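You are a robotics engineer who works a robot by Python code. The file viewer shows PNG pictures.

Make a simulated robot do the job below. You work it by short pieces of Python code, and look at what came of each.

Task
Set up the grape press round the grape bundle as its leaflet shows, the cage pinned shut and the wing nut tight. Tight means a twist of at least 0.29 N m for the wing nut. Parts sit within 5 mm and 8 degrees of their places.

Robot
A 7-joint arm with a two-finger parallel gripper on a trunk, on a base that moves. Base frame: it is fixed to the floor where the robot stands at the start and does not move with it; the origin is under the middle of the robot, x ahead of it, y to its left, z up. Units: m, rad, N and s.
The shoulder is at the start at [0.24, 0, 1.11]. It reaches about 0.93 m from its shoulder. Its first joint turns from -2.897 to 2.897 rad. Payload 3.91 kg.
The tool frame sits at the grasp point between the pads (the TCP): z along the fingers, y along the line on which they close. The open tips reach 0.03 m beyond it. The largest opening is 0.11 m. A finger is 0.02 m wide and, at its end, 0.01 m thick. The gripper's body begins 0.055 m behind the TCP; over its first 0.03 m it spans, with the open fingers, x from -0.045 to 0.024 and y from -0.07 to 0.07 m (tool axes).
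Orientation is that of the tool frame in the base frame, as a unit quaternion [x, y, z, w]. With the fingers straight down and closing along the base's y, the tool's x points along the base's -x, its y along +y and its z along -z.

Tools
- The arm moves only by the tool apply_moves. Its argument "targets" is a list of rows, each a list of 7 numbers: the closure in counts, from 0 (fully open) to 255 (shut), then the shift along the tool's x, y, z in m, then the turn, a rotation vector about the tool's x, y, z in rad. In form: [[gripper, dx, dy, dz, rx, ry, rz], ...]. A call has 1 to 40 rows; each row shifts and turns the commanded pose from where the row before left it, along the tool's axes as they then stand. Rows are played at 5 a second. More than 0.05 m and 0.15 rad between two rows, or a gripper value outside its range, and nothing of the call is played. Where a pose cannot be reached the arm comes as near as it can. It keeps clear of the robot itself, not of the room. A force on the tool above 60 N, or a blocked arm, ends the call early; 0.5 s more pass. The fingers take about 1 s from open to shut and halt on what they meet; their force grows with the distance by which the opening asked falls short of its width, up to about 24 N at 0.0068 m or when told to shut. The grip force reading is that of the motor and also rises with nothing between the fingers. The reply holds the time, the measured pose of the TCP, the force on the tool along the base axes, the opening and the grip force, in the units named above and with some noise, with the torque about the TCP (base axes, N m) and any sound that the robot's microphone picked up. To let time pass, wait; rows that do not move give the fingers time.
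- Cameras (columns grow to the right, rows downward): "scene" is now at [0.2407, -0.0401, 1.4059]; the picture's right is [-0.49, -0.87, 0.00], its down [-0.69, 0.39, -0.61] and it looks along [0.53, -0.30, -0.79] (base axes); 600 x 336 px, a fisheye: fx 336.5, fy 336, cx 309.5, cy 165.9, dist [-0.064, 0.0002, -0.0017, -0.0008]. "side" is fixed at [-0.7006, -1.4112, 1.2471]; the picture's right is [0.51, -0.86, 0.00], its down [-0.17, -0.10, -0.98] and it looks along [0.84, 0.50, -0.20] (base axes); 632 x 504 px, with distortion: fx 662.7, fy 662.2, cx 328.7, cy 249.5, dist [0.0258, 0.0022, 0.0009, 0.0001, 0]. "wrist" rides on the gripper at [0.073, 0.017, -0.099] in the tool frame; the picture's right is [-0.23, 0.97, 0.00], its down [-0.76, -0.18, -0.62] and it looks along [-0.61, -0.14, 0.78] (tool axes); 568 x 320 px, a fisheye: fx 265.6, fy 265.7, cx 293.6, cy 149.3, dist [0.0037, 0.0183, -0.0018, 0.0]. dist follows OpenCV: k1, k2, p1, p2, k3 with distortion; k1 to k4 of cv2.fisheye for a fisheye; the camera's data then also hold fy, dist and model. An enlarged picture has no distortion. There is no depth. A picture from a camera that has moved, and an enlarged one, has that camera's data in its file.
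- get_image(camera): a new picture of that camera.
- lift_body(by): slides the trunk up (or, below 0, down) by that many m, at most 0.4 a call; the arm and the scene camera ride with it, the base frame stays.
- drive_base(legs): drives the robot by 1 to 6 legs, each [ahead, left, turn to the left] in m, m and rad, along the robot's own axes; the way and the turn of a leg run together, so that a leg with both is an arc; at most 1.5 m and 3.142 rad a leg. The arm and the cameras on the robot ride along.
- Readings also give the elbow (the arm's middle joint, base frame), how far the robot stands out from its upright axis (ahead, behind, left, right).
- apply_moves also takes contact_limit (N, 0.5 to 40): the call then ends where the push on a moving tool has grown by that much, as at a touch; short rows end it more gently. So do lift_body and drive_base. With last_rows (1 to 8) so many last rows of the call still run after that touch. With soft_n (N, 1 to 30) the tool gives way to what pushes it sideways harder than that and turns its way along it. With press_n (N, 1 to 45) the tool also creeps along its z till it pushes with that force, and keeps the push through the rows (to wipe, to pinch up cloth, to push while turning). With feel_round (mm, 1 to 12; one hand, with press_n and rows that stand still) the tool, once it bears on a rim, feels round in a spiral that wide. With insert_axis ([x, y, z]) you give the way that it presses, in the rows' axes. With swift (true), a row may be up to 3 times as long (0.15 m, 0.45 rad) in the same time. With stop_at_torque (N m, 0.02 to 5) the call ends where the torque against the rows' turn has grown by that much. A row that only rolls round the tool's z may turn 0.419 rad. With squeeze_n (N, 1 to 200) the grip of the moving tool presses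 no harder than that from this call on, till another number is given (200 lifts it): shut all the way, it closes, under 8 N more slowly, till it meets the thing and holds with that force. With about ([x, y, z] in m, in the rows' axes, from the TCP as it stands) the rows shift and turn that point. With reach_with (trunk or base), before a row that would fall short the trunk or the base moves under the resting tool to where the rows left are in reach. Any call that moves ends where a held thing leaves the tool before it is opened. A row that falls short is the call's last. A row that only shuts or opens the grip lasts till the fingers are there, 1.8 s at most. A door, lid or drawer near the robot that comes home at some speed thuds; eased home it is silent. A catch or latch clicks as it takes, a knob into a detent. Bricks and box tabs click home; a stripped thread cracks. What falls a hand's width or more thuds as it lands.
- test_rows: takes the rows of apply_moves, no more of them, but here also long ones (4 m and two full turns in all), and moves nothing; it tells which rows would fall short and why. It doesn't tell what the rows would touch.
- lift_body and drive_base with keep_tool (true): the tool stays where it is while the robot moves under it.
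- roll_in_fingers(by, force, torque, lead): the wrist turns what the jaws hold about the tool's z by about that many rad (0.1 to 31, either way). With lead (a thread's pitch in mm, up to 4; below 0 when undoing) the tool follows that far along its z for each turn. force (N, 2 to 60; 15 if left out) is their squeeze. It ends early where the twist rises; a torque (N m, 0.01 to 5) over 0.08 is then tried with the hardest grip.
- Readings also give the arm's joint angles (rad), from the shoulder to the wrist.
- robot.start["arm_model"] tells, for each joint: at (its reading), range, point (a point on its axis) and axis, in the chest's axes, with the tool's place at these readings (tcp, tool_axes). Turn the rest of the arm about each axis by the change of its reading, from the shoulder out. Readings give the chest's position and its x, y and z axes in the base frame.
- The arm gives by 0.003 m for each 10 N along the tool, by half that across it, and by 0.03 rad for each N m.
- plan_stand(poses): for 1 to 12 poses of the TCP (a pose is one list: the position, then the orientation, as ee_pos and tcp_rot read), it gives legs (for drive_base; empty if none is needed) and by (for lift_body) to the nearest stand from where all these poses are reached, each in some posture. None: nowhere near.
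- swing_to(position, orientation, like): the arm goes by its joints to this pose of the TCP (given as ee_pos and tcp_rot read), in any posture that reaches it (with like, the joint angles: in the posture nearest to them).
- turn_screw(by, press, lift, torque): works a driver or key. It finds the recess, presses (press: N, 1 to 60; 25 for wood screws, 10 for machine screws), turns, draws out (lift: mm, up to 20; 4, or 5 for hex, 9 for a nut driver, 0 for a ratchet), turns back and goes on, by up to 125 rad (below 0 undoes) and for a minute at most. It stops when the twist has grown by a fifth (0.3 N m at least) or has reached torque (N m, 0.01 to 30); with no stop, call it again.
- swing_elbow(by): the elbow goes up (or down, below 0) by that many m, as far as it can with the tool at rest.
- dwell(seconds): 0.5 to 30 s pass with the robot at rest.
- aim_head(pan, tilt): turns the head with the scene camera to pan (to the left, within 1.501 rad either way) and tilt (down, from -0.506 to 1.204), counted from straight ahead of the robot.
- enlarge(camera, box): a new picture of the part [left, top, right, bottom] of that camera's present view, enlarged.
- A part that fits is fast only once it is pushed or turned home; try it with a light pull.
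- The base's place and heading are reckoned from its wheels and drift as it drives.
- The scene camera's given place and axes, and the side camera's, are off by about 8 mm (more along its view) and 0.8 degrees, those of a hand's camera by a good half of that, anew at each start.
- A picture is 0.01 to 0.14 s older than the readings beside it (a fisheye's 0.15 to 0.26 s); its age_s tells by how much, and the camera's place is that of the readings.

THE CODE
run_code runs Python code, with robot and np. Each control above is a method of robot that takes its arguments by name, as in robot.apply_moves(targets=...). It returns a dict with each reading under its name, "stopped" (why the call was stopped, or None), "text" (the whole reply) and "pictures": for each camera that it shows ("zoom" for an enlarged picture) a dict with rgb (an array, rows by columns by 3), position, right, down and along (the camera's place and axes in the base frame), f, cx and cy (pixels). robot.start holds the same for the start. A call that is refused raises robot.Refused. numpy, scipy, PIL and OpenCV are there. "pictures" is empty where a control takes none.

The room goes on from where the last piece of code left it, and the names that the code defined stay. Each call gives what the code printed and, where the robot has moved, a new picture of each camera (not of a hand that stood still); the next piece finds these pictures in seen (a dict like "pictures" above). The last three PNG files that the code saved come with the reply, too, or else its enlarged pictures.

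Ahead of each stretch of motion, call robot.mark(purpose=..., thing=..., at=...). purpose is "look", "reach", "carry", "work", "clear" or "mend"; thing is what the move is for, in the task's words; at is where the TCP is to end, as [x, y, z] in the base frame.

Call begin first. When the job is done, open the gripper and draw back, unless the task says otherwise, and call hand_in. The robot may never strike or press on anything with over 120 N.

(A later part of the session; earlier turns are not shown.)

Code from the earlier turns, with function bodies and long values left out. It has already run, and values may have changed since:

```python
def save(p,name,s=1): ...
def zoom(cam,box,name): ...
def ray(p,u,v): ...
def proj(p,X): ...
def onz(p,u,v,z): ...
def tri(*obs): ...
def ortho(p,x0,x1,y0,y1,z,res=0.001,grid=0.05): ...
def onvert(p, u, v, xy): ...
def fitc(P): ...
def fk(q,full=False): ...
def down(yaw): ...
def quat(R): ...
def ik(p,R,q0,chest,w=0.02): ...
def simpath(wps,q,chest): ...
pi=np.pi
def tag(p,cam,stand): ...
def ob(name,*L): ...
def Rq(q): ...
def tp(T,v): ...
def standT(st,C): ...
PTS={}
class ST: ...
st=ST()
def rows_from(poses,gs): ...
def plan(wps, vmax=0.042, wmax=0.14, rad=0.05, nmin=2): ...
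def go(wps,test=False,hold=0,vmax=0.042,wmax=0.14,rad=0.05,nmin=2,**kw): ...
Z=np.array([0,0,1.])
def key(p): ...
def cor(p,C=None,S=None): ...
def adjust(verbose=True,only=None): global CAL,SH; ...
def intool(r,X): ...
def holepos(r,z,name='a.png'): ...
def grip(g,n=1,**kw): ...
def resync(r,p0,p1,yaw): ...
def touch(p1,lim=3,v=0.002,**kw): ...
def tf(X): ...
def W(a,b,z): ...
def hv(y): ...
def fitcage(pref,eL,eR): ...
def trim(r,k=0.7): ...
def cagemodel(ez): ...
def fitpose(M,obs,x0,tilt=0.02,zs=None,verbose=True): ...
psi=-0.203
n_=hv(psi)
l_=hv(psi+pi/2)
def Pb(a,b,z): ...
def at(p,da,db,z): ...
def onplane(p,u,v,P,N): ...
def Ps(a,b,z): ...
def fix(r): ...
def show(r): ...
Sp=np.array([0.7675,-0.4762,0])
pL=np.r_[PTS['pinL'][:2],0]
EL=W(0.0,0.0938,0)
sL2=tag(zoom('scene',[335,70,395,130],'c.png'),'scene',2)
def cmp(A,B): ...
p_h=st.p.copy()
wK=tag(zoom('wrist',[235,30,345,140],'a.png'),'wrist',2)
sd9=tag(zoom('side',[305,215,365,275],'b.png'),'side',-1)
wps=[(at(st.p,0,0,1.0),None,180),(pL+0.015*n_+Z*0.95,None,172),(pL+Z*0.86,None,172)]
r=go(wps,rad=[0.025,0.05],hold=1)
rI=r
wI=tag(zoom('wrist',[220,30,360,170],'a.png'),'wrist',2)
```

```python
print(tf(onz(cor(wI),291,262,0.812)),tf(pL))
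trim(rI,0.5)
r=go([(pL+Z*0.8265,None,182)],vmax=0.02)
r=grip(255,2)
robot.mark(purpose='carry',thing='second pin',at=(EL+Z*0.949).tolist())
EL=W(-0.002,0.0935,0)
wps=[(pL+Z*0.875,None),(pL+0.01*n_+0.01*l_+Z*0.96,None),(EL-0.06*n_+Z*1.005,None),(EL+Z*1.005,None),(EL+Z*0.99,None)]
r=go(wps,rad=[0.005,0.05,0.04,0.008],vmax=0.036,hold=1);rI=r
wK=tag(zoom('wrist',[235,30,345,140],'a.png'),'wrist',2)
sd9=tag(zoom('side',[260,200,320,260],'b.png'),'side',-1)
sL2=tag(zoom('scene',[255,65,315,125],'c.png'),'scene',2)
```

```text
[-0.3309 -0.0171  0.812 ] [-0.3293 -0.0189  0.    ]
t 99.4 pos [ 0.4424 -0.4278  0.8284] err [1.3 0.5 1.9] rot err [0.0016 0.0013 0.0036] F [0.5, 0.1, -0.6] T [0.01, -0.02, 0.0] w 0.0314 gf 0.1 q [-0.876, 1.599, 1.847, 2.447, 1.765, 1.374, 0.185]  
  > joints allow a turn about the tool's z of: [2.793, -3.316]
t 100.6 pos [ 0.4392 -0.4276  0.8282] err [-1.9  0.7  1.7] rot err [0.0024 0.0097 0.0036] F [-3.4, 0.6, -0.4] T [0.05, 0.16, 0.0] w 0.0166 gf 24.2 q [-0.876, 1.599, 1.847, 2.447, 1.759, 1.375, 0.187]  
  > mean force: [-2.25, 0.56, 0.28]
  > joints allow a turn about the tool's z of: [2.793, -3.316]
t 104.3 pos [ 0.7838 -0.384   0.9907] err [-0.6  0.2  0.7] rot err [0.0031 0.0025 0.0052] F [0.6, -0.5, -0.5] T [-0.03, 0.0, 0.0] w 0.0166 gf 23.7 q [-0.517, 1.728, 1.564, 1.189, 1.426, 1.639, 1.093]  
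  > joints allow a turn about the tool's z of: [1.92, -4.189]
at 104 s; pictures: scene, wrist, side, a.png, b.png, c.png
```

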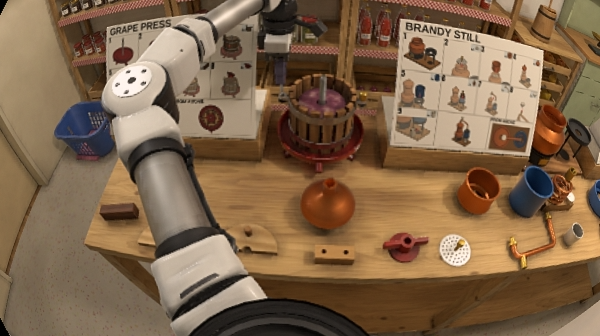

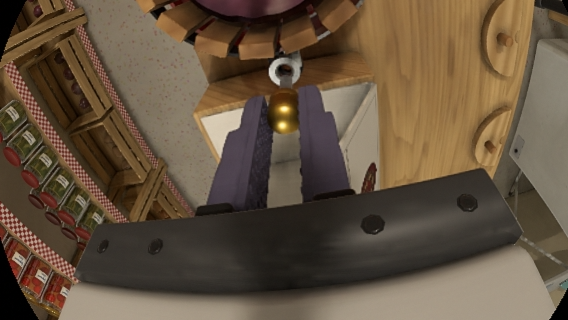

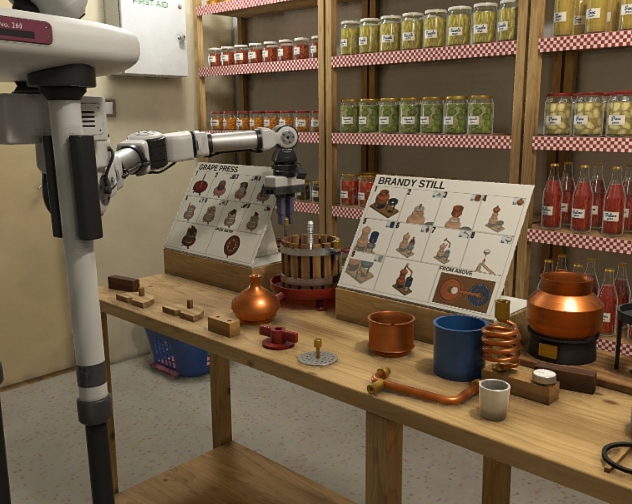

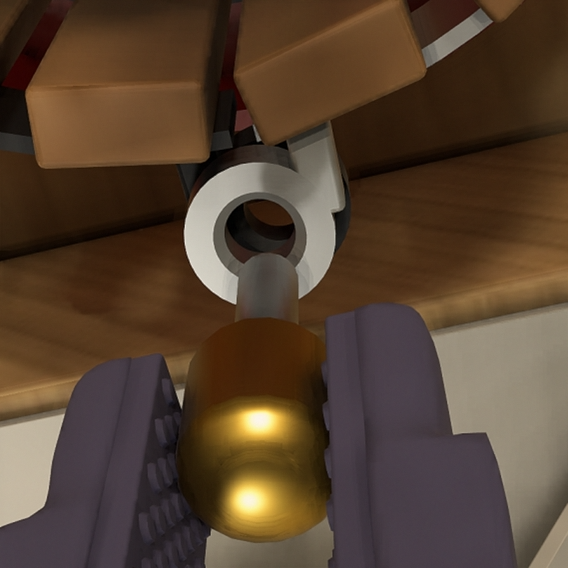

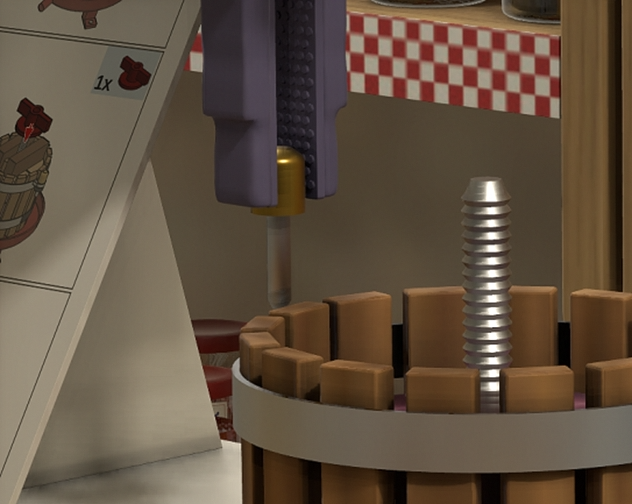

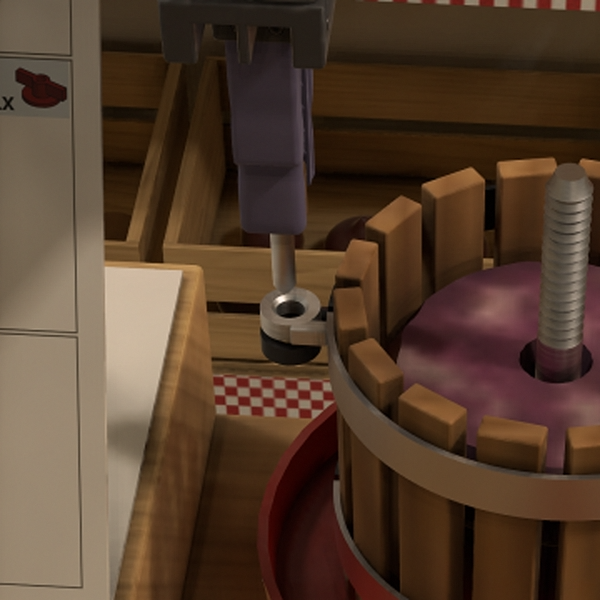

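```python
a,ea=tri((cor(wK),268,281),(cor(sL2),285,283));b,eb=tri((cor(wK),260,234),(cor(sL2),290,305));print(tf(a),tf(b),tf(b)-tf(a),ea,eb)
print(tf(tri((cor(wK),268,281),(cor(sL2),285,283),(cor(sd9),279,298))[0]))
for z in(0.9015,):print('black hole bottom',tf(onz(cor(wK),272,202,z)))
```

```text
[-0.0023  0.0943  0.9271] [-0.0015  0.0925  0.9168] [ 0.0008 -0.0018 -0.0103] [0.0005, 0.0005] [0.0002, 0.0002]
[-0.0021  0.094   0.9274]
black hole bottom [-0.0027  0.0939  0.9015]
at 104 s; pictures: none, as the robot has not moved
```

```python
p_h=st.p.copy()
r=go([(at(p_h,0.0004,-0.0014,p_h[2]-0.004),None)],vmax=0.006)
r=touch(at(p_h,0.0004,-0.0014,0.945),5,0.004)
wK=tag(zoom('wrist',[235,30,345,140],'a.png'),'wrist',2)
sL2=tag(zoom('scene',[255,75,315,135],'c.png'),'scene',2)
```

```text
t 105.1 pos [ 0.7834 -0.3855  0.9874] err [-1.1  0.2  1.4] rot err [0.0015 0.0013 0.0052] F [-0.2, 0.0, -0.8] T [0.0, 0.0, 0.04] w 0.0166 gf 23.7 q [-0.515, 1.724, 1.566, 1.19, 1.429, 1.634, 1.091]  
  > joints allow a turn about the tool's z of: [1.92, -4.189]
t 108.2 pos [ 0.784  -0.3857  0.9513] err [-0.5 -0.   6.3] rot err [0.0015 0.0013 0.0052] F [-0.2, -0.2, 1.0] T [-0.01, 0.01, -0.03] w 0.0166 gf 23.9 q [-0.522, 1.679, 1.599, 1.213, 1.459, 1.585, 1.08] STOP stopped in row 13: the force on the tool changed by as much as was asked; the commanded pose now lies on the row's line, as far along as the tool got
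  > joints allow a turn about the tool's z of: [1.92, -4.363]
  > stopped in row 13: the force on the tool changed by as much as was asked; the commanded pose now lies on the row's line, as far along as the tool got
at 108 s; pictures: scene, wrist, side, a.png, c.png
```

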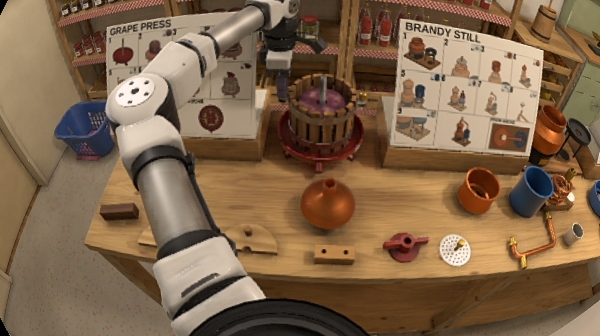

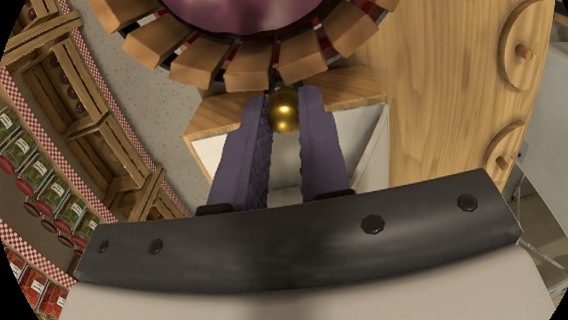

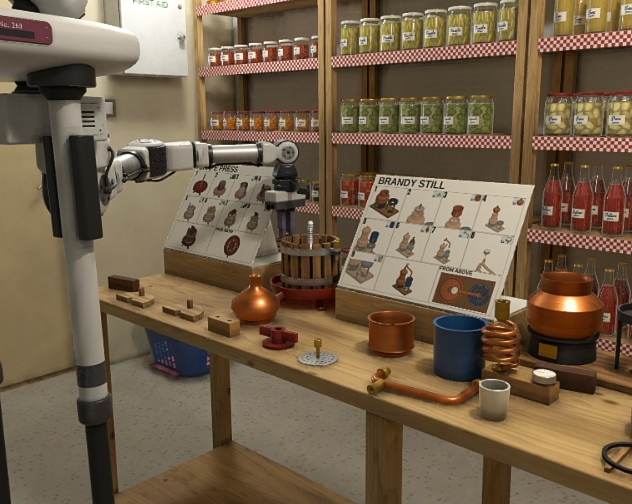

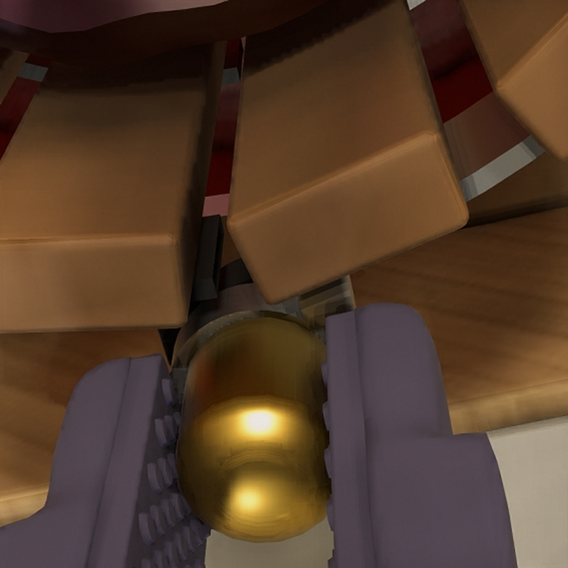

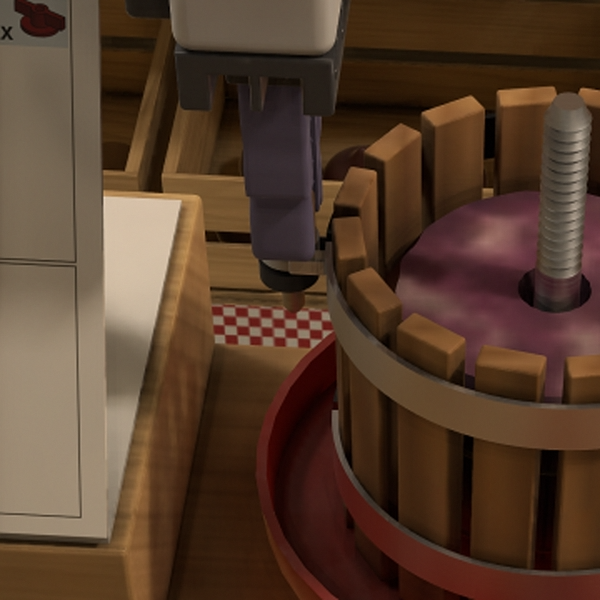

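```python
ch=np.array([0.059-0.0017,-0.3308,1.1112]);q=np.array(r['joint angles'])
k1=PTS['k1'];k2=PTS['k2']
simpath([(st.p,st.yaw),([k2[0],k2[1],0.81],psi+pi),(W(0.041,0,0.945),psi+pi),([k1[0],k1[1],0.81],psi+pi),(W(-0.041,0,0.945),psi+2*pi),([0.594,0.054,0.81],psi+2*pi)],q,ch)
for n in('p1L','p1R','p2L','p2R','k1','k2','blkNL','blkNR','blkFL','blkFR'): print(n,PTS[n])
```

```text
[ 0.51 -0.28  0.81] 2.94 [-1.25  1.59  1.87  2.27  1.75  1.33  2.31] 0.0 elbow [0.3  0.   1.11]
[ 0.81 -0.48  0.94] 2.94 [-0.26  1.67  1.63  0.97  1.46  1.58  2.63] 0.0 elbow [ 0.51 -0.27  1.14]
[ 0.53 -0.08  0.81] 2.94 [-1.54  1.6   1.84  1.96  1.65  1.31  2.91] 0.0 elbow [0.2  0.03 1.11]
[ 0.73 -0.47  0.94] 6.08 [-0.48  1.73  1.66  1.44  1.4   1.51 -0.74] 0.0 elbow [ 0.49 -0.2   1.17]
[0.59 0.05 0.81] 6.08 [-1.42  1.58  1.83  1.43  1.53  1.31  0.2 ] 0.0 elbow [0.25 0.02 1.1 ]
p1L [ 0.5093 -0.0115  0.7733]
p1R [ 0.4825 -0.1411  0.7745]
p2L [ 0.4857 -0.2076  0.7739]
p2R [ 0.4597 -0.3351  0.7749]
k1 [ 0.5325 -0.0847  0.7968]
k2 [ 0.51   -0.2793  0.7973]
blkNL [0.5826 0.104  0.7949]
blkNR [0.5808 0.0002 0.7945]
blkFL [0.6057 0.1044 0.7937]
blkFR [0.6049 0.001  0.794 ]
at 108 s; pictures: none, as the robot has not moved
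```

```python
robot.mark(purpose='clear',thing='second pin',at=at(st.p,0,0,0.99).tolist())
r=grip(182,1)
K2=np.r_[k2[:2],0]
robot.mark(purpose='reach',thing='half plate',at=(K2+Z*0.808).tolist())
wps=[(at(st.p,0,0,0.995),None,180),(K2+0.02*n_+Z*0.94,psi+pi+0.1,172),(K2+Z*0.855,psi+pi,172)]
r=go(wps,rad=[0.02,0.05],hold=1);rI=r
wI=tag(zoom('wrist',[130,0,450,170],'a.png'),'wrist',2)
sd9=tag(zoom('side',[110,255,220,345],'b.png'),'side',-1)
sL2=tag(zoom('scene',[265,60,380,175],'c.png'),'scene',2)
```

```text
t 108.7 pos [ 0.784  -0.3857  0.9513] err [-0.5 -0.   0. ] rot err [0.0015 0.0013 0.0052] F [1.3, 0.3, -0.9] T [0.05, 0.0, 0.02] w 0.0315 gf 0.1 q [-0.522, 1.679, 1.599, 1.213, 1.459, 1.585, 1.08]  
  > mean force: [-0.11, 0.3, 0.32]
  > joints allow a turn about the tool's z of: [1.92, -4.363]
t 112.3 pos [ 0.5087 -0.2774  0.8532] err [-1.3  2.  -1.8] rot err [ 0.0002  0.002  -0.0029] F [-0.2, 0.5, -0.7] T [0.01, -0.02, 0.0] w 0.0356 gf 0.1 q [-1.302, 1.525, 1.71, 2.292, 1.695, 1.496, 2.349]  
  > joints allow a turn about the tool's z of: [0.524, -5.411]
at 112 s; pictures: scene, wrist, side, a.png, b.png, c.png
```

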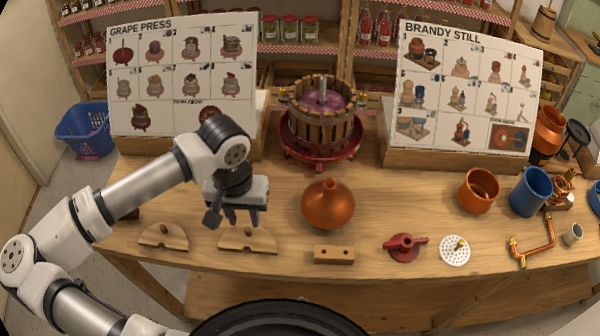

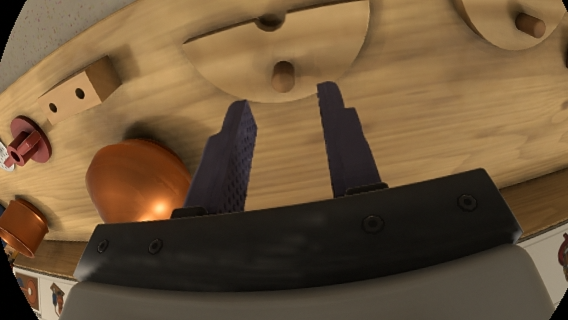

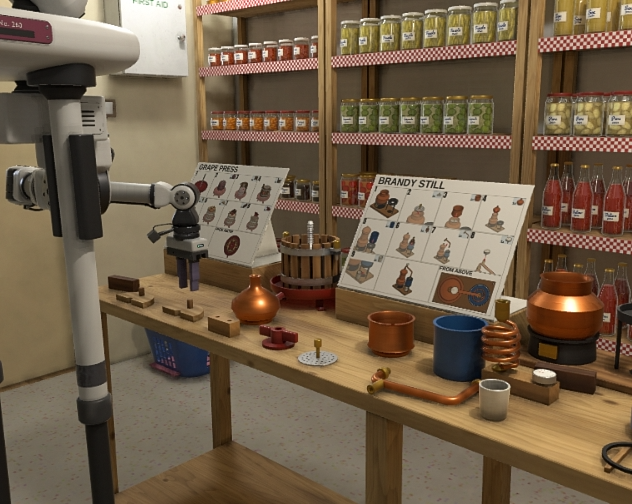

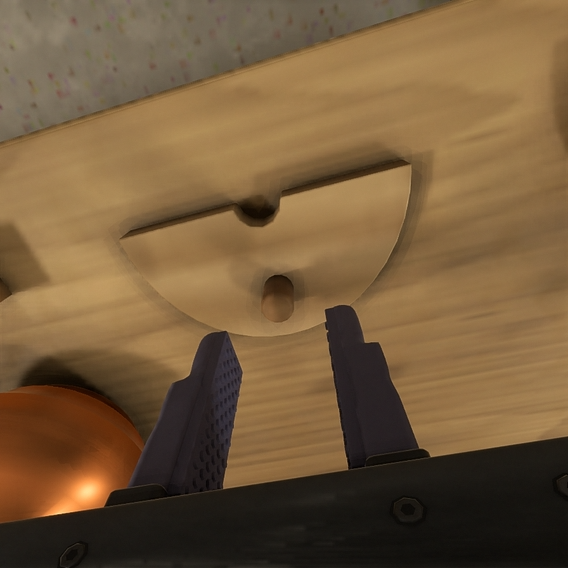

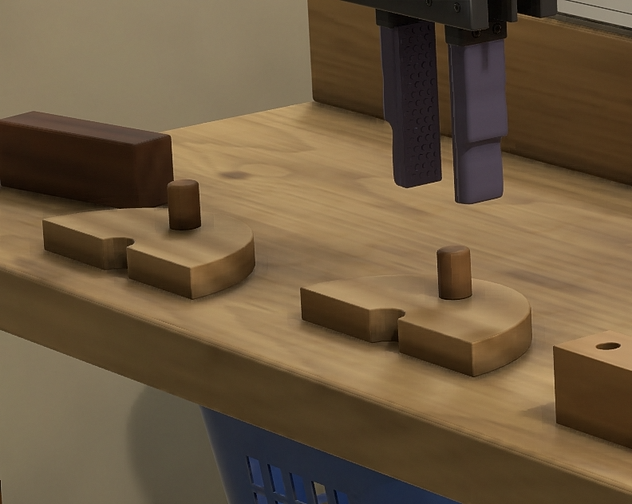

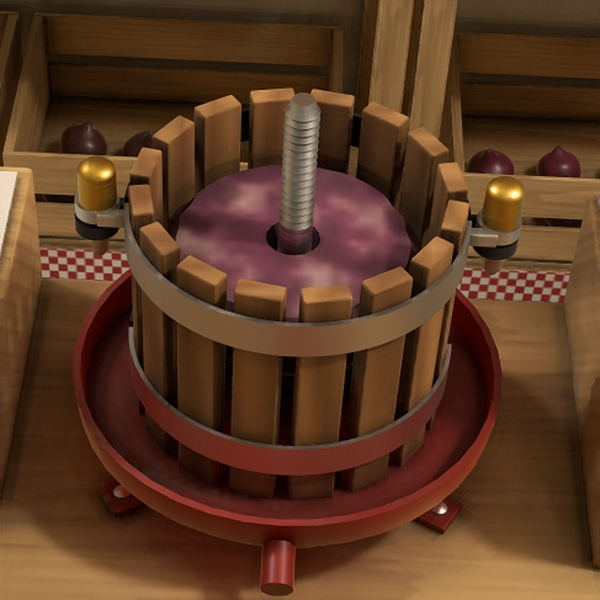

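```python
c=cor(wI);zt=0.7755
A,Bq=onz(c,120,239,zt),onz(c,412,164,zt);print(A,Bq,np.linalg.norm(A-Bq),np.arctan2(*(Bq-A)[[1,0]])-pi/2,(A+Bq)/2)
print('rim',fitc([onz(c,u,v,zt) for u,v in[(120,239),(140,275),(175,307),(270,337),(305,330),(370,285),(398,235),(412,164)]]))
print('notch',fitc([onz(c,u,v,zt) for u,v in[(233,209),(243,223),(258,227),(273,220),(281,197)]]))
print('knob',onz(c,277,308,0.797),tri((c,277,308),(cor(sd9),454,249)),tri((c,120,239),(cor(sd9),472,344)),tri((c,412,164),(cor(sd9),301,288)))
sO=tag(zoom('scene',[130,205,290,275],'a.png'),'scene',2)
```

```text
[ 0.4576 -0.3337  0.7755] [ 0.4842 -0.2088  0.7755] 0.12777860889165518 -0.2096022124919208 [ 0.4709 -0.2713  0.7755]
rim (array([ 0.47  , -0.2717]), np.float64(0.064), array([-0.0007,  0.0007,  0.0001,  0.0001, -0.0001, -0.0001, -0.0004,  0.0004]))
notch (array([ 0.4693, -0.2713]), np.float64(0.0106), array([-0.0001,  0.0002, -0.    , -0.0001,  0.0001]))
knob [ 0.5079 -0.2797  0.797 ] (array([ 0.5084, -0.2801,  0.797 ]), [0.0006, 0.0006]) (array([ 0.4583, -0.335 ,  0.7743]), [0.0008, 0.0008]) (array([ 0.4845, -0.2086,  0.7744]), [0.0001, 0.0001])
at 112 s; pictures: a.png
```

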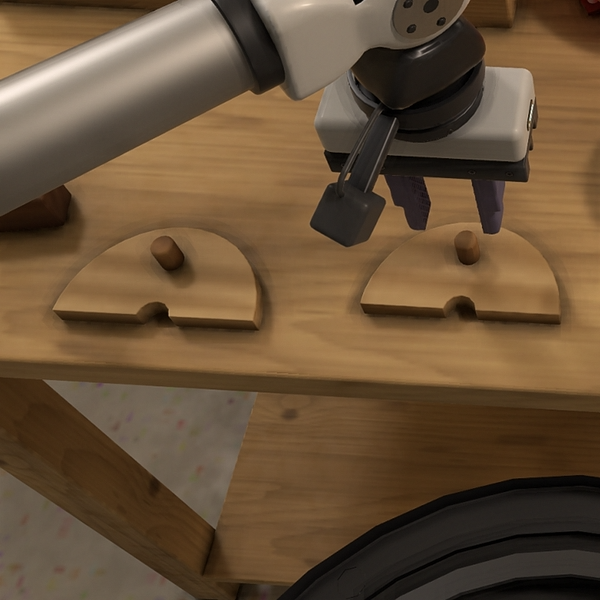

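```python
trim(rI,0.6)
K2=np.array([0.5087,-0.2797,0]);h2=-0.206
r=go([(K2+Z*0.8085,h2+pi,185)],vmax=0.022)
r=grip(255,2)
robot.mark(purpose='carry',thing='half plate',at=W(-0.0395,0,0.946).tolist())
yf=psi+2*pi
wps=[(K2+Z*0.90,h2+pi+0.15),(W(-0.17,0.06,0.995),yf-0.5),(W(-0.075,0,0.995),yf),(W(-0.042,0,0.995),None),(W(-0.042,0,0.986),None)]
go(wps,rad=[0.05,0.05,0.02,0.005],vmax=0.036,test=True)
```

```text
t 113.8 pos [ 0.5087 -0.2811  0.8072] err [ 0.  -1.4 -1.3] rot err [0.0002 0.002  0.0001] F [0.4, 0.3, 0.6] T [-0.01, -0.01, 0.0] w 0.0307 gf 0.0 q [-1.285, 1.48, 1.824, 2.264, 1.803, 1.436, 2.342]  
  > joints allow a turn about the tool's z of: [0.698, -5.585]
t 114.7 pos [ 0.5088 -0.2812  0.8071] err [ 0.1 -1.5 -1.4] rot err [0.0002 0.002  0.0001] F [-0.7, 0.0, -0.1] T [0.07, -0.04, 0.0] w 0.0135 gf 24.2 q [-1.285, 1.48, 1.826, 2.264, 1.803, 1.436, 2.34]  
  > mean force: [-0.24, -0.09, -0.37]
  > joints allow a turn about the tool's z of: [0.698, -5.585]
27 every row is in reach
at 115 s; pictures: scene, wrist, side
```

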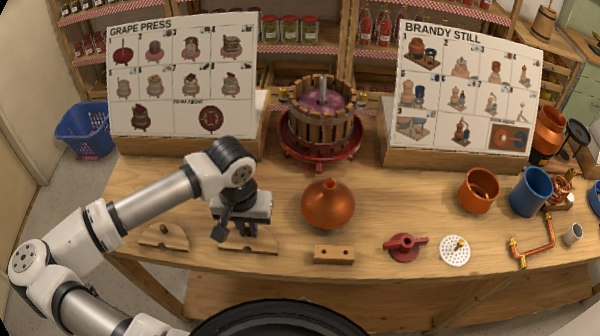

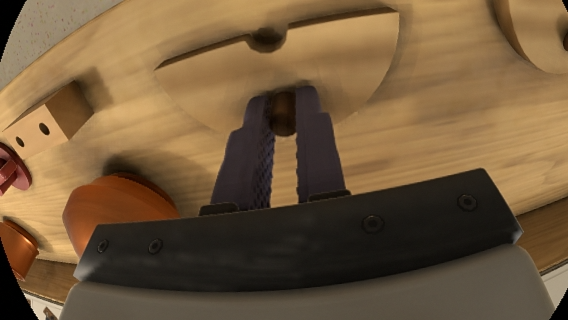

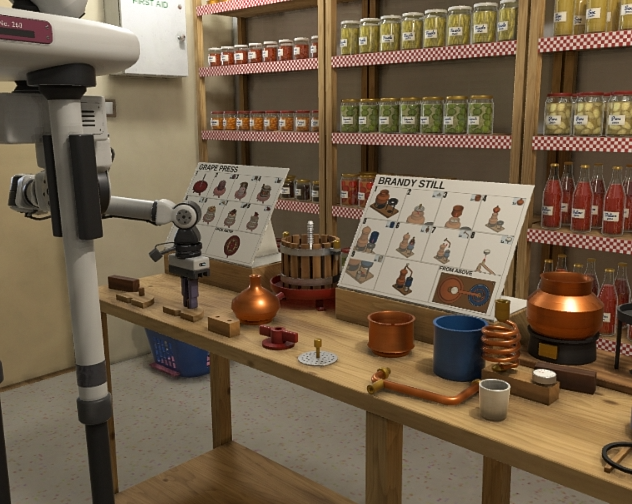

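```python
trim(r,0.5)
wps=[(K2+Z*0.90,h2+pi+0.15),(W(-0.17,0.05,0.995),yf-0.45),(W(-0.10,0,0.995),yf),(W(-0.056,0,0.99),None)]
r=go(wps,rad=[0.05,0.04,0.03],vmax=0.036,hold=1);rI=r
wI=tag(zoom('wrist',[150,0,420,130],'a.png'),'wrist',2)
sd9=tag(zoom('side',[265,195,355,275],'b.png'),'side',-1)
sL2=tag(zoom('scene',[275,55,375,155],'c.png'),'scene',2)
```

```text
t 120.5 pos [ 0.7119 -0.4643  0.9903] err [-0.7  0.6  0.3] rot err [ 0.0016 -0.0042 -0.0009] F [-0.5, 0.6, 0.1] T [-0.01, -0.03, 0.02] w 0.0135 gf 23.9 q [-0.518, 1.789, 1.599, 1.487, 1.353, 1.562, -0.763]  
  > joints allow a turn about the tool's z of: [3.665, -2.269]
at 121 s; pictures: scene, wrist, side, a.png, b.png, c.png
```

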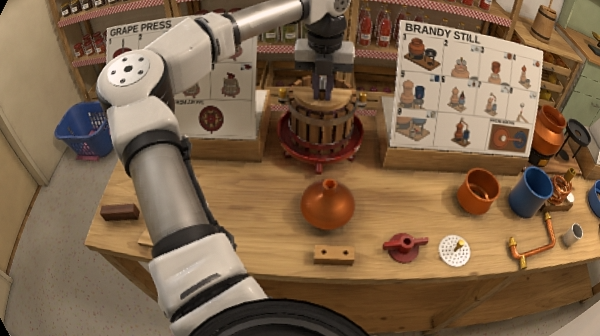

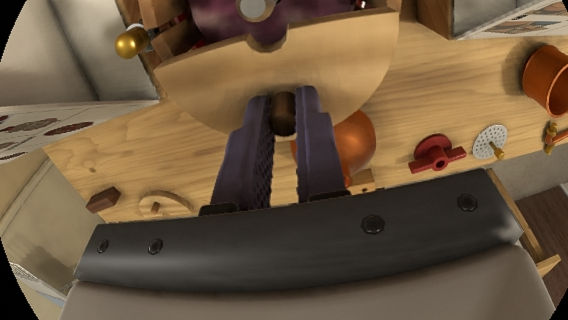

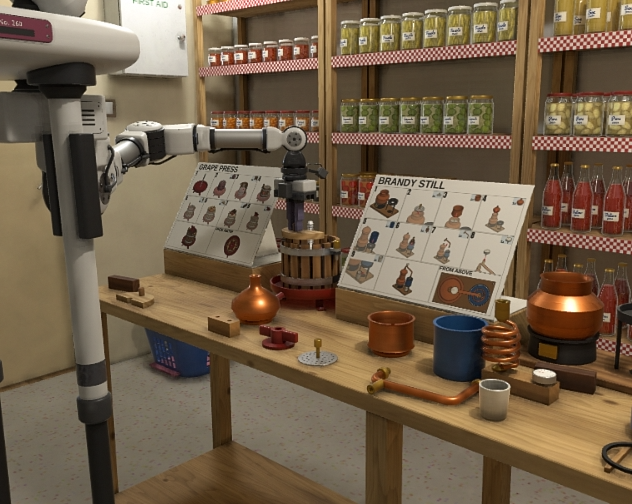

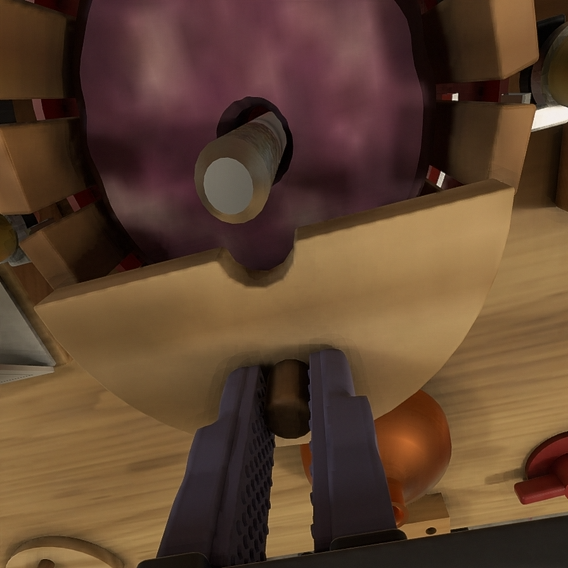

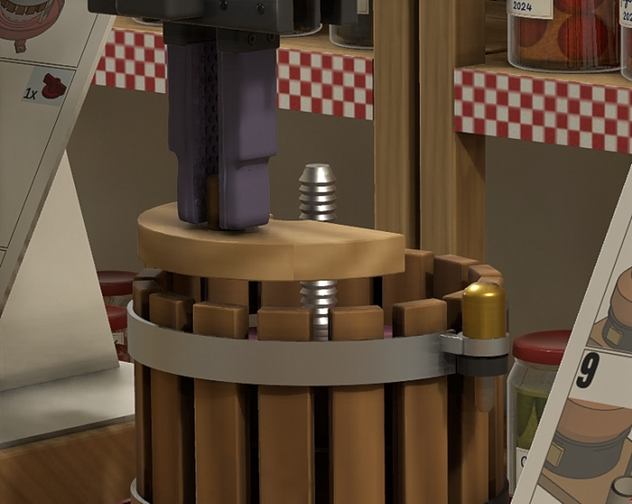

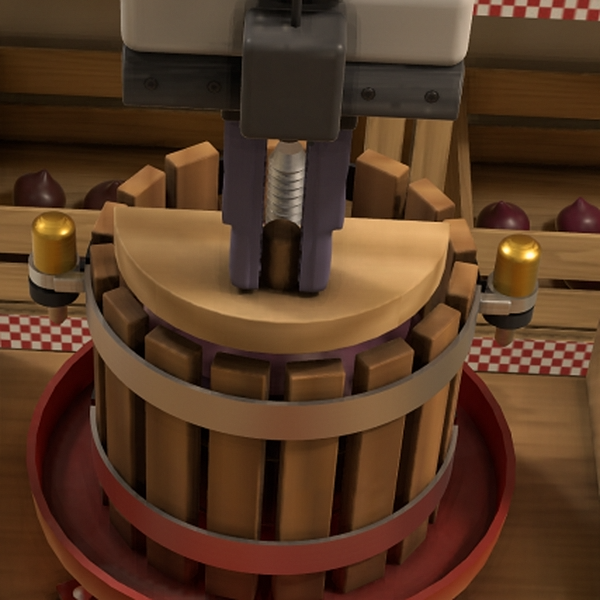

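```python
c=cor(wI)
A,e1=tri((c,34,306),(cor(sL2),114,208));Bq,e2=tri((c,515,188),(cor(sL2),449,223),(cor(sd9),405,234));print(tf(A),tf(Bq),e1,e2)
zt=(A[2]+Bq[2])/2
A,Bq=onz(c,34,306,zt),onz(c,515,188,zt);print(zt,np.linalg.norm(A-Bq),np.arctan2(*(A-Bq)[[1,0]])-pi/2-psi,tf((A+Bq)/2))
cn=fitc([onz(c,u,v,zt) for u,v in[(220,261),(238,282),(262,287),(285,275),(297,241)]]);print(cn,tf(np.r_[cn[0],0]))
print('spindle',tf(onz(c,228,186,0.9772)),tf(tri((c,228,186),(cor(sd9),316,166))[0]))
print('hole',tf(onz(c,255,140,0.896)))
cg=[tf(onz(cor(sL2),u,v,0.927)) for u,v in[(124,308),(170,342),(240,361),(315,366),(385,351),(437,321),(462,277),(460,232),(431,193),(380,166),(190,156),(139,181)]];print(fitc(cg),tf(onz(cor(sL2),290,142,0.9772)))
```

```text
[-0.0174  0.0663  0.9559] [-0.0173 -0.0652  0.957 ] [0.0005, 0.0005] [0.0006, 0.0011, 0.0008]
0.9564714549186827 0.1324643197518344 -0.004606129141583815 [-0.0175  0.0003  0.9565]
(array([ 0.7518, -0.473 ]), np.float64(0.0108), array([-0.0001,  0.0002,  0.    , -0.0002,  0.0001])) [-0.016 -0.     0.   ]
spindle [ 0.0005 -0.0009  0.9772] [-0.0001 -0.0001  0.9763]
hole [ 0.0034 -0.0003  0.896 ]
(array([-0.0005, -0.0008]), np.float64(0.0728), array([ 0.0015,  0.0009, -0.0018, -0.0012, -0.0005,  0.0007,  0.0005,  0.0013,  0.0009, -0.0022, -0.0008,  0.0006])) [ 0.0005 -0.001   0.9772]
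at 121 s; pictures: none, as the robot has not moved
```

```python
p_h=st.p.copy()
r=go([(at(p_h,0.016,-0.0007,p_h[2]-0.002),st.yaw+0.004),(at(p_h,0.016,-0.0007,0.98),None)],vmax=0.01,rad=0.004)
r=touch(at(p_h,0.016,-0.0007,0.938),3,0.004)
wI=tag(zoom('wrist',[150,0,420,130],'a.png'),'wrist',2)
sL2=tag(zoom('scene',[275,55,375,155],'c.png'),'scene',2)
```

```text
t 121.9 pos [ 0.7274 -0.4689  0.9807] err [-0.8 -0.1  0.7] rot err [ 0.0016 -0.0042 -0.0049] F [0.1, 0.3, -0.9] T [-0.01, 0.02, 0.01] w 0.0135 gf 23.7 q [-0.478, 1.772, 1.616, 1.419, 1.367, 1.557, -0.731]  
  > joints allow a turn about the tool's z of: [3.665, -2.443]
t 124.0 pos [ 0.7284 -0.469   0.9585] err [ 0.2 -0.2 20.5] rot err [ 0.0016 -0.0042 -0.0049] F [0.0, 0.0, 0.6] T [0.01, -0.02, 0.02] w 0.0135 gf 23.7 q [-0.48, 1.745, 1.639, 1.431, 1.389, 1.527, -0.737] STOP stopped in row 8: the force on the tool changed by as much as was asked; the commanded pose now lies on the row's line, as far along as the tool got
  > joints allow a turn about the tool's z of: [3.665, -2.269]
  > stopped in row 8: the force on the tool changed by as much as was asked; the commanded pose now lies on the row's line, as far along as the tool got
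at 124 s; pictures: scene, wrist, side, a.png, c.png
```

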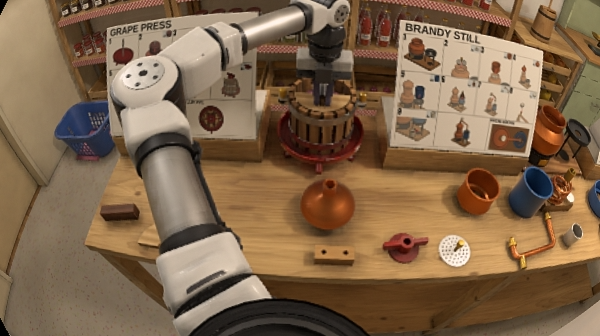

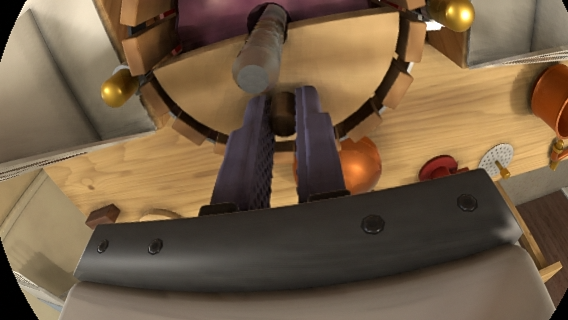

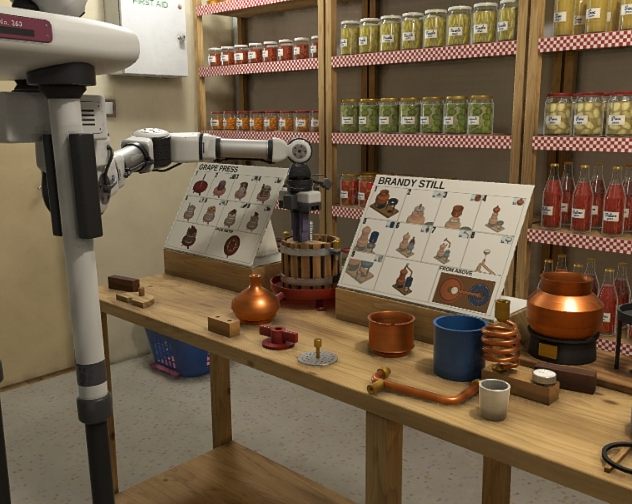

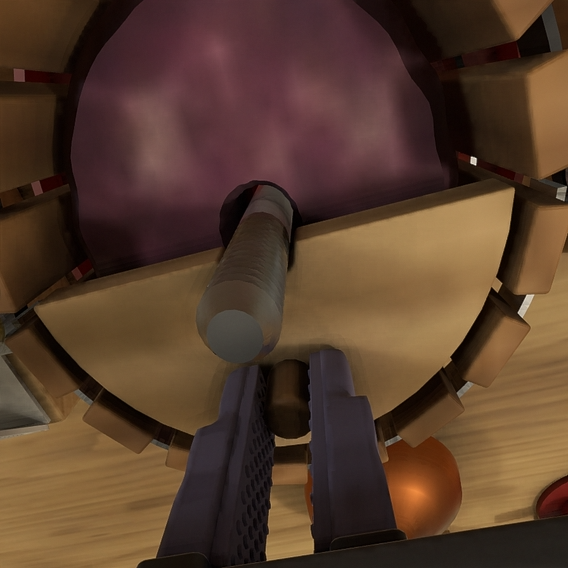

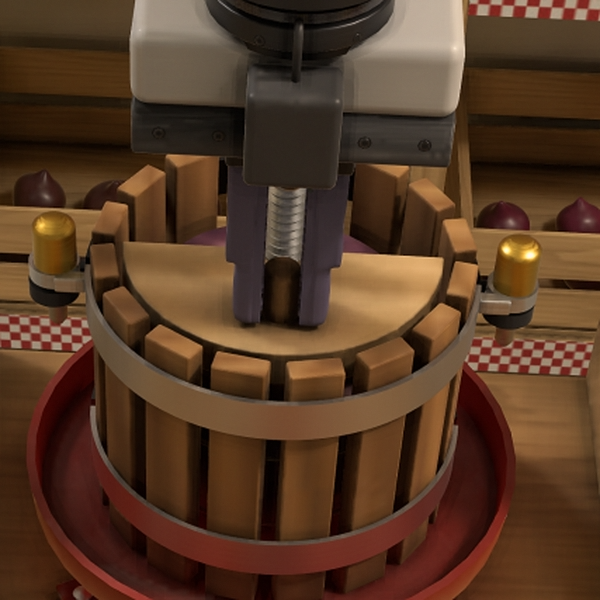

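```python
c=cor(wI);zt=r['ee_pos'][2]-0.0338
A,Bq=onz(c,34,306,zt),onz(c,515,188,zt);print(zt,tf(A),tf(Bq))
print('spindle',tf(onz(c,234,335,0.9772)))
wM=tag(zoom('wrist',[225,0,305,70],'a.png'),'wrist',2)
wN=tag(zoom('wrist',[120,40,220,140],'b.png'),'wrist',2)
wO=tag(zoom('wrist',[340,0,440,110],'c.png'),'wrist',2)
```

```text
0.9247000000000001 [-0.0017  0.0675  0.9247] [-0.0028 -0.066   0.9247]
spindle [-0.0031  0.0007  0.9772]
at 124 s; pictures: a.png, b.png, c.png
```

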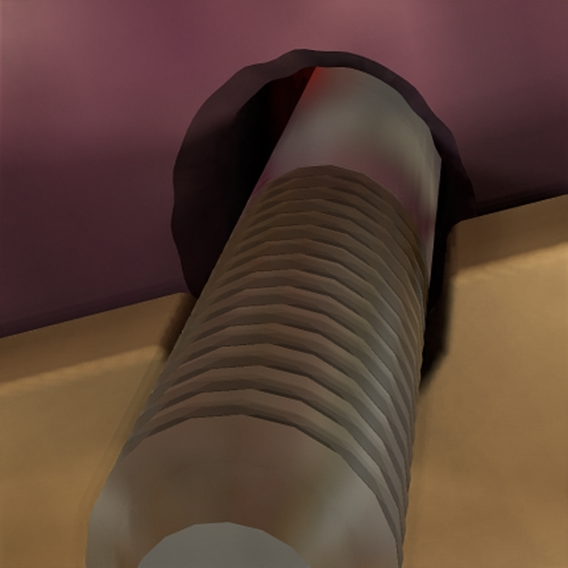

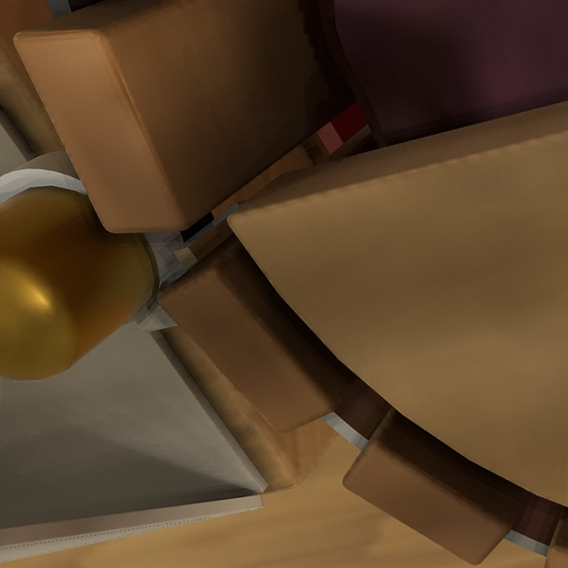

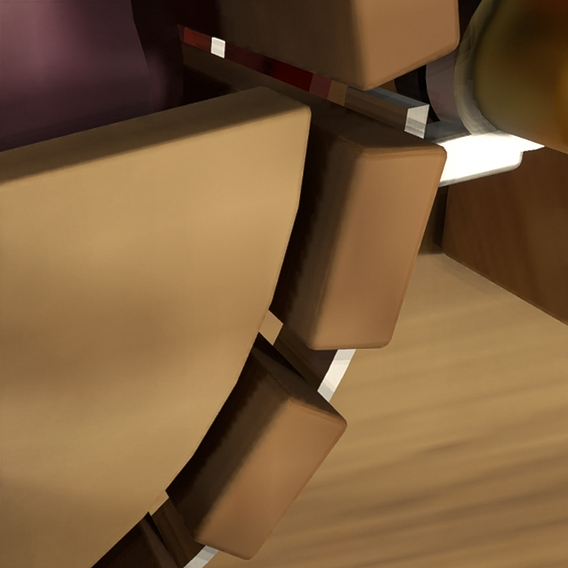

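```python
wP=tag(zoom('wrist',[170,95,400,175],'a.png'),'wrist',2)
zs=zt+0.0023
st_in=[onz(cor(wO),u,v,zs) for u,v in[(363,152),(311,346),(287,396),(196,537)]]+[onz(cor(wN),u,v,zs) for u,v in[(228,262),(337,400),(391,413),(515,512),(104,38),(185,222)]]
rim=[onz(cor(wO),u,v,zt) for u,v in[(310,107),(300,198),(270,309),(252,345),(170,488),(90,566)]]+[onz(cor(wN),u,v,zt) for u,v in[(228,221),(272,290),(340,362),(440,440),(566,505)]]
a=fitc([tf(x) for x in st_in]);b=fitc([tf(x) for x in rim]);print(a,b)
# spindle axis from its outline
def plane(p,a,b):
    o,d1=ray(p,*a);_,d2=ray(p,*b);N=np.cross(d1,d2);return o,N/np.linalg.norm(N)
o,N1=plane(cor(wM),(313,68),(256,186));_,N2=plane(cor(wM),(441,158),(432,262))
for rr in(0.0078,0.008):
  for z in (0.90,):
    s1=np.sign(N1@(np.r_[Sp[:2],z]-o));s2=np.sign(N2@(np.r_[Sp[:2],z]-o))
    xy=np.linalg.solve(np.array([N1[:2],N2[:2]]),np.array([s1*rr+N1@o-N1[2]*z,s2*rr+N2@o-N2[2]*z]));print(rr,tf(np.r_[xy,z]))
print('notch corners',tf(onz(cor(wM),163,347,zt)),tf(onz(cor(wM),449,279,zt)))
```

```text
(array([-0.0011, -0.001 ]), np.float64(0.0711), array([-0.0009, -0.0001, -0.    ,  0.0014, -0.0005,  0.0012, -0.003 ,  0.    ,  0.0003,  0.0014])) (array([-0.0005,  0.0011]), np.float64(0.0672), array([-0.0002,  0.    ,  0.0002, -0.0002,  0.0004, -0.0001, -0.0003,  0.0004,  0.0002, -0.0001, -0.0003]))
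0.0078 [-0.0024 -0.0001  0.9   ]
0.008 [-0.0032  0.0004  0.9   ]
notch corners [-0.0022  0.012   0.9247] [-0.0026 -0.0098  0.9247]
at 124 s; pictures: a.png
```

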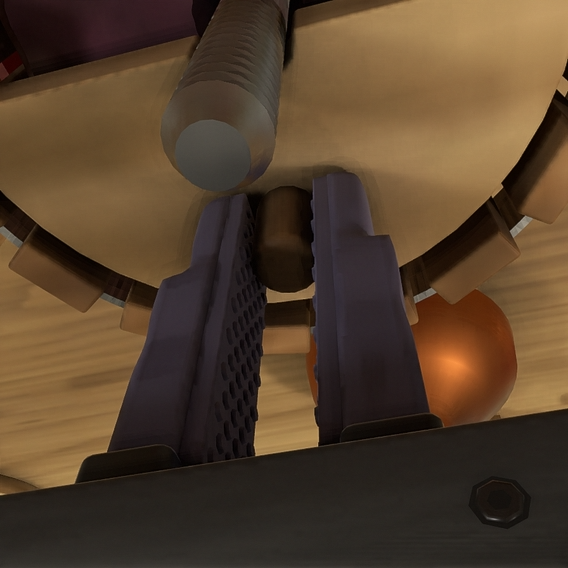

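```python
p_h=st.p.copy()
r=go([(at(p_h,-0.0018,-0.0011,p_h[2]+0.0003),None)],vmax=0.003)
r=touch(at(p_h,-0.0018,-0.0011,0.938),3.5,0.003)
wI=tag(zoom('wrist',[150,0,420,130],'a.png'),'wrist',2)
```

```text
t 125.0 pos [ 0.726  -0.47    0.9596] err [-0.2 -0.5  0.8] rot err [-0.0002 -0.002  -0.0049] F [-0.6, -0.4, -0.1] T [0.0, 0.03, -0.01] w 0.0135 gf 24.2 q [-0.48, 1.747, 1.639, 1.438, 1.389, 1.527, -0.742]  
  > joints allow a turn about the tool's z of: [3.665, -2.269]
t 127.1 pos [ 0.7268 -0.4697  0.9467] err [ 0.6 -0.2  8.7] rot err [-0.0002 -0.002  -0.0049] F [-0.7, -0.2, 0.5] T [0.0, 0.01, -0.03] w 0.0135 gf 23.9 q [-0.482, 1.731, 1.653, 1.44, 1.401, 1.51, -0.744] STOP stopped in row 8: the force on the tool changed by as much as was asked; the commanded pose now lies on the row's line, as far along as the tool got
  > joints allow a turn about the tool's z of: [3.665, -2.269]
  > stopped in row 8: the force on the tool changed by as much as was asked; the commanded pose now lies on the row's line, as far along as the tool got
at 127 s; pictures: scene, wrist, side, a.png
```

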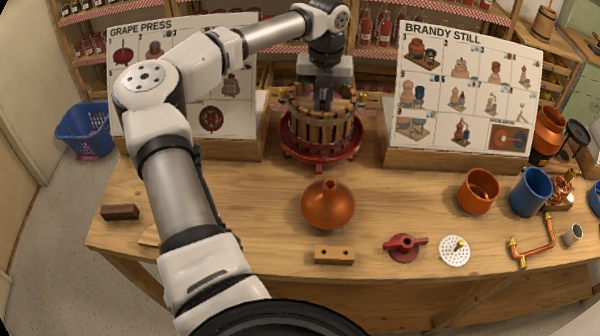

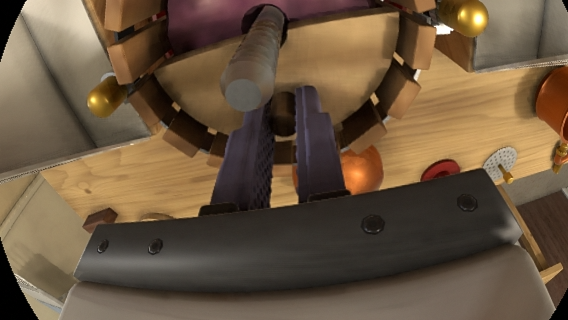

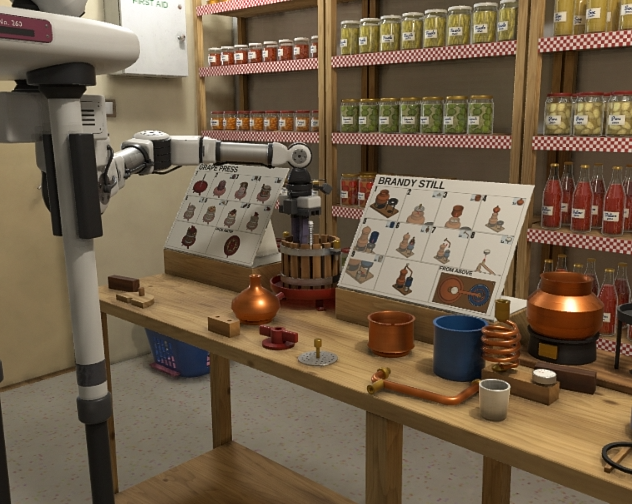

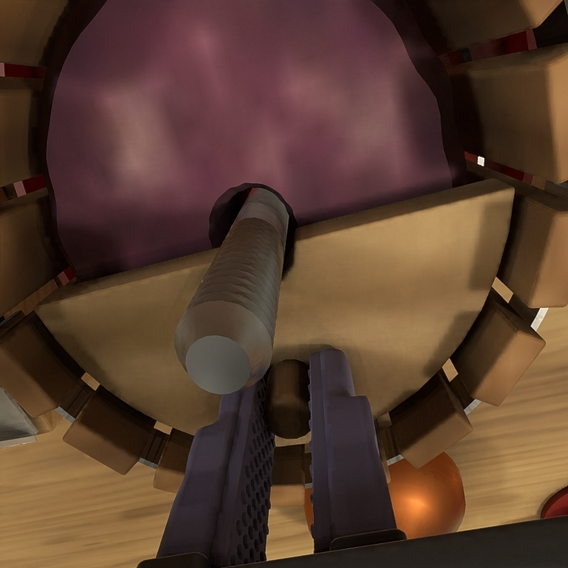

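```python
r=go([(at(st.p,0,0,st.p[2]-0.001),None)],vmax=0.002,nmin=1)
P_front=np.array(r['ee_pos']);print(tf(P_front))
robot.mark(purpose='clear',thing='half plate',at=at(st.p,0,0,1.0).tolist())
r=grip(188,1)
K1=np.r_[k1[:2],0]+np.array([-0.001,0,0])
robot.mark(purpose='reach',thing='second half plate',at=(K1+Z*0.808).tolist())
wps=[(at(st.p,0,0,1.0),None,180),(W(-0.15,0.12,0.99),None,175),(K1+Z*0.92,psi+2*pi,172),(K1+Z*0.855,psi+2*pi,172)]
r=go(wps,rad=[0.025,0.08,0.05],hold=1);rI=r
wI=tag(zoom('wrist',[150,0,420,170],'a.png'),'wrist',2)
sd9=tag(zoom('side',[100,255,210,345],'b.png'),'side',-1)
sL2=tag(zoom('scene',[275,55,375,155],'c.png'),'scene',2)
```

```text
t 127.5 pos [ 0.7257 -0.4685  0.947 ] err [-0.5  1.   1.3] rot err [-0.0022 -0.0018 -0.0049] F [0.9, 0.4, 0.4] T [0.0, 0.0, 0.01] w 0.0135 gf 23.8 q [-0.483, 1.731, 1.653, 1.445, 1.403, 1.51, -0.745]  
  > joints allow a turn about the tool's z of: [3.665, -2.269]
[-0.0425 -0.0009  0.947 ]
t 128.3 pos [ 0.7257 -0.4703  0.9463] err [-0.5 -0.8  0.6] rot err [-0.0022 -0.0018 -0.0049] F [-0.1, 0.8, -0.3] T [-0.01, -0.02, 0.01] w 0.0287 gf 0.0 q [-0.483, 1.731, 1.655, 1.445, 1.403, 1.508, -0.745]  
  > mean force: [0.15, -0.09, 0.9]
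  > joints allow a turn about the tool's z of: [3.665, -2.269]
t 131.8 pos [ 0.5329 -0.0849  0.8546] err [ 1.4 -0.2 -0.4] rot err [-0.002   0.0002 -0.0029] F [0.0, 1.9, 1.1] T [0.0, 0.01, 0.03] w 0.0349 gf 0.1 q [-1.559, 1.632, 1.744, 1.984, 1.583, 1.388, -0.216]  
  > joints allow a turn about the tool's z of: [3.142, -2.793]
at 132 s; pictures: scene, wrist, side, a.png, b.png, c.png
```

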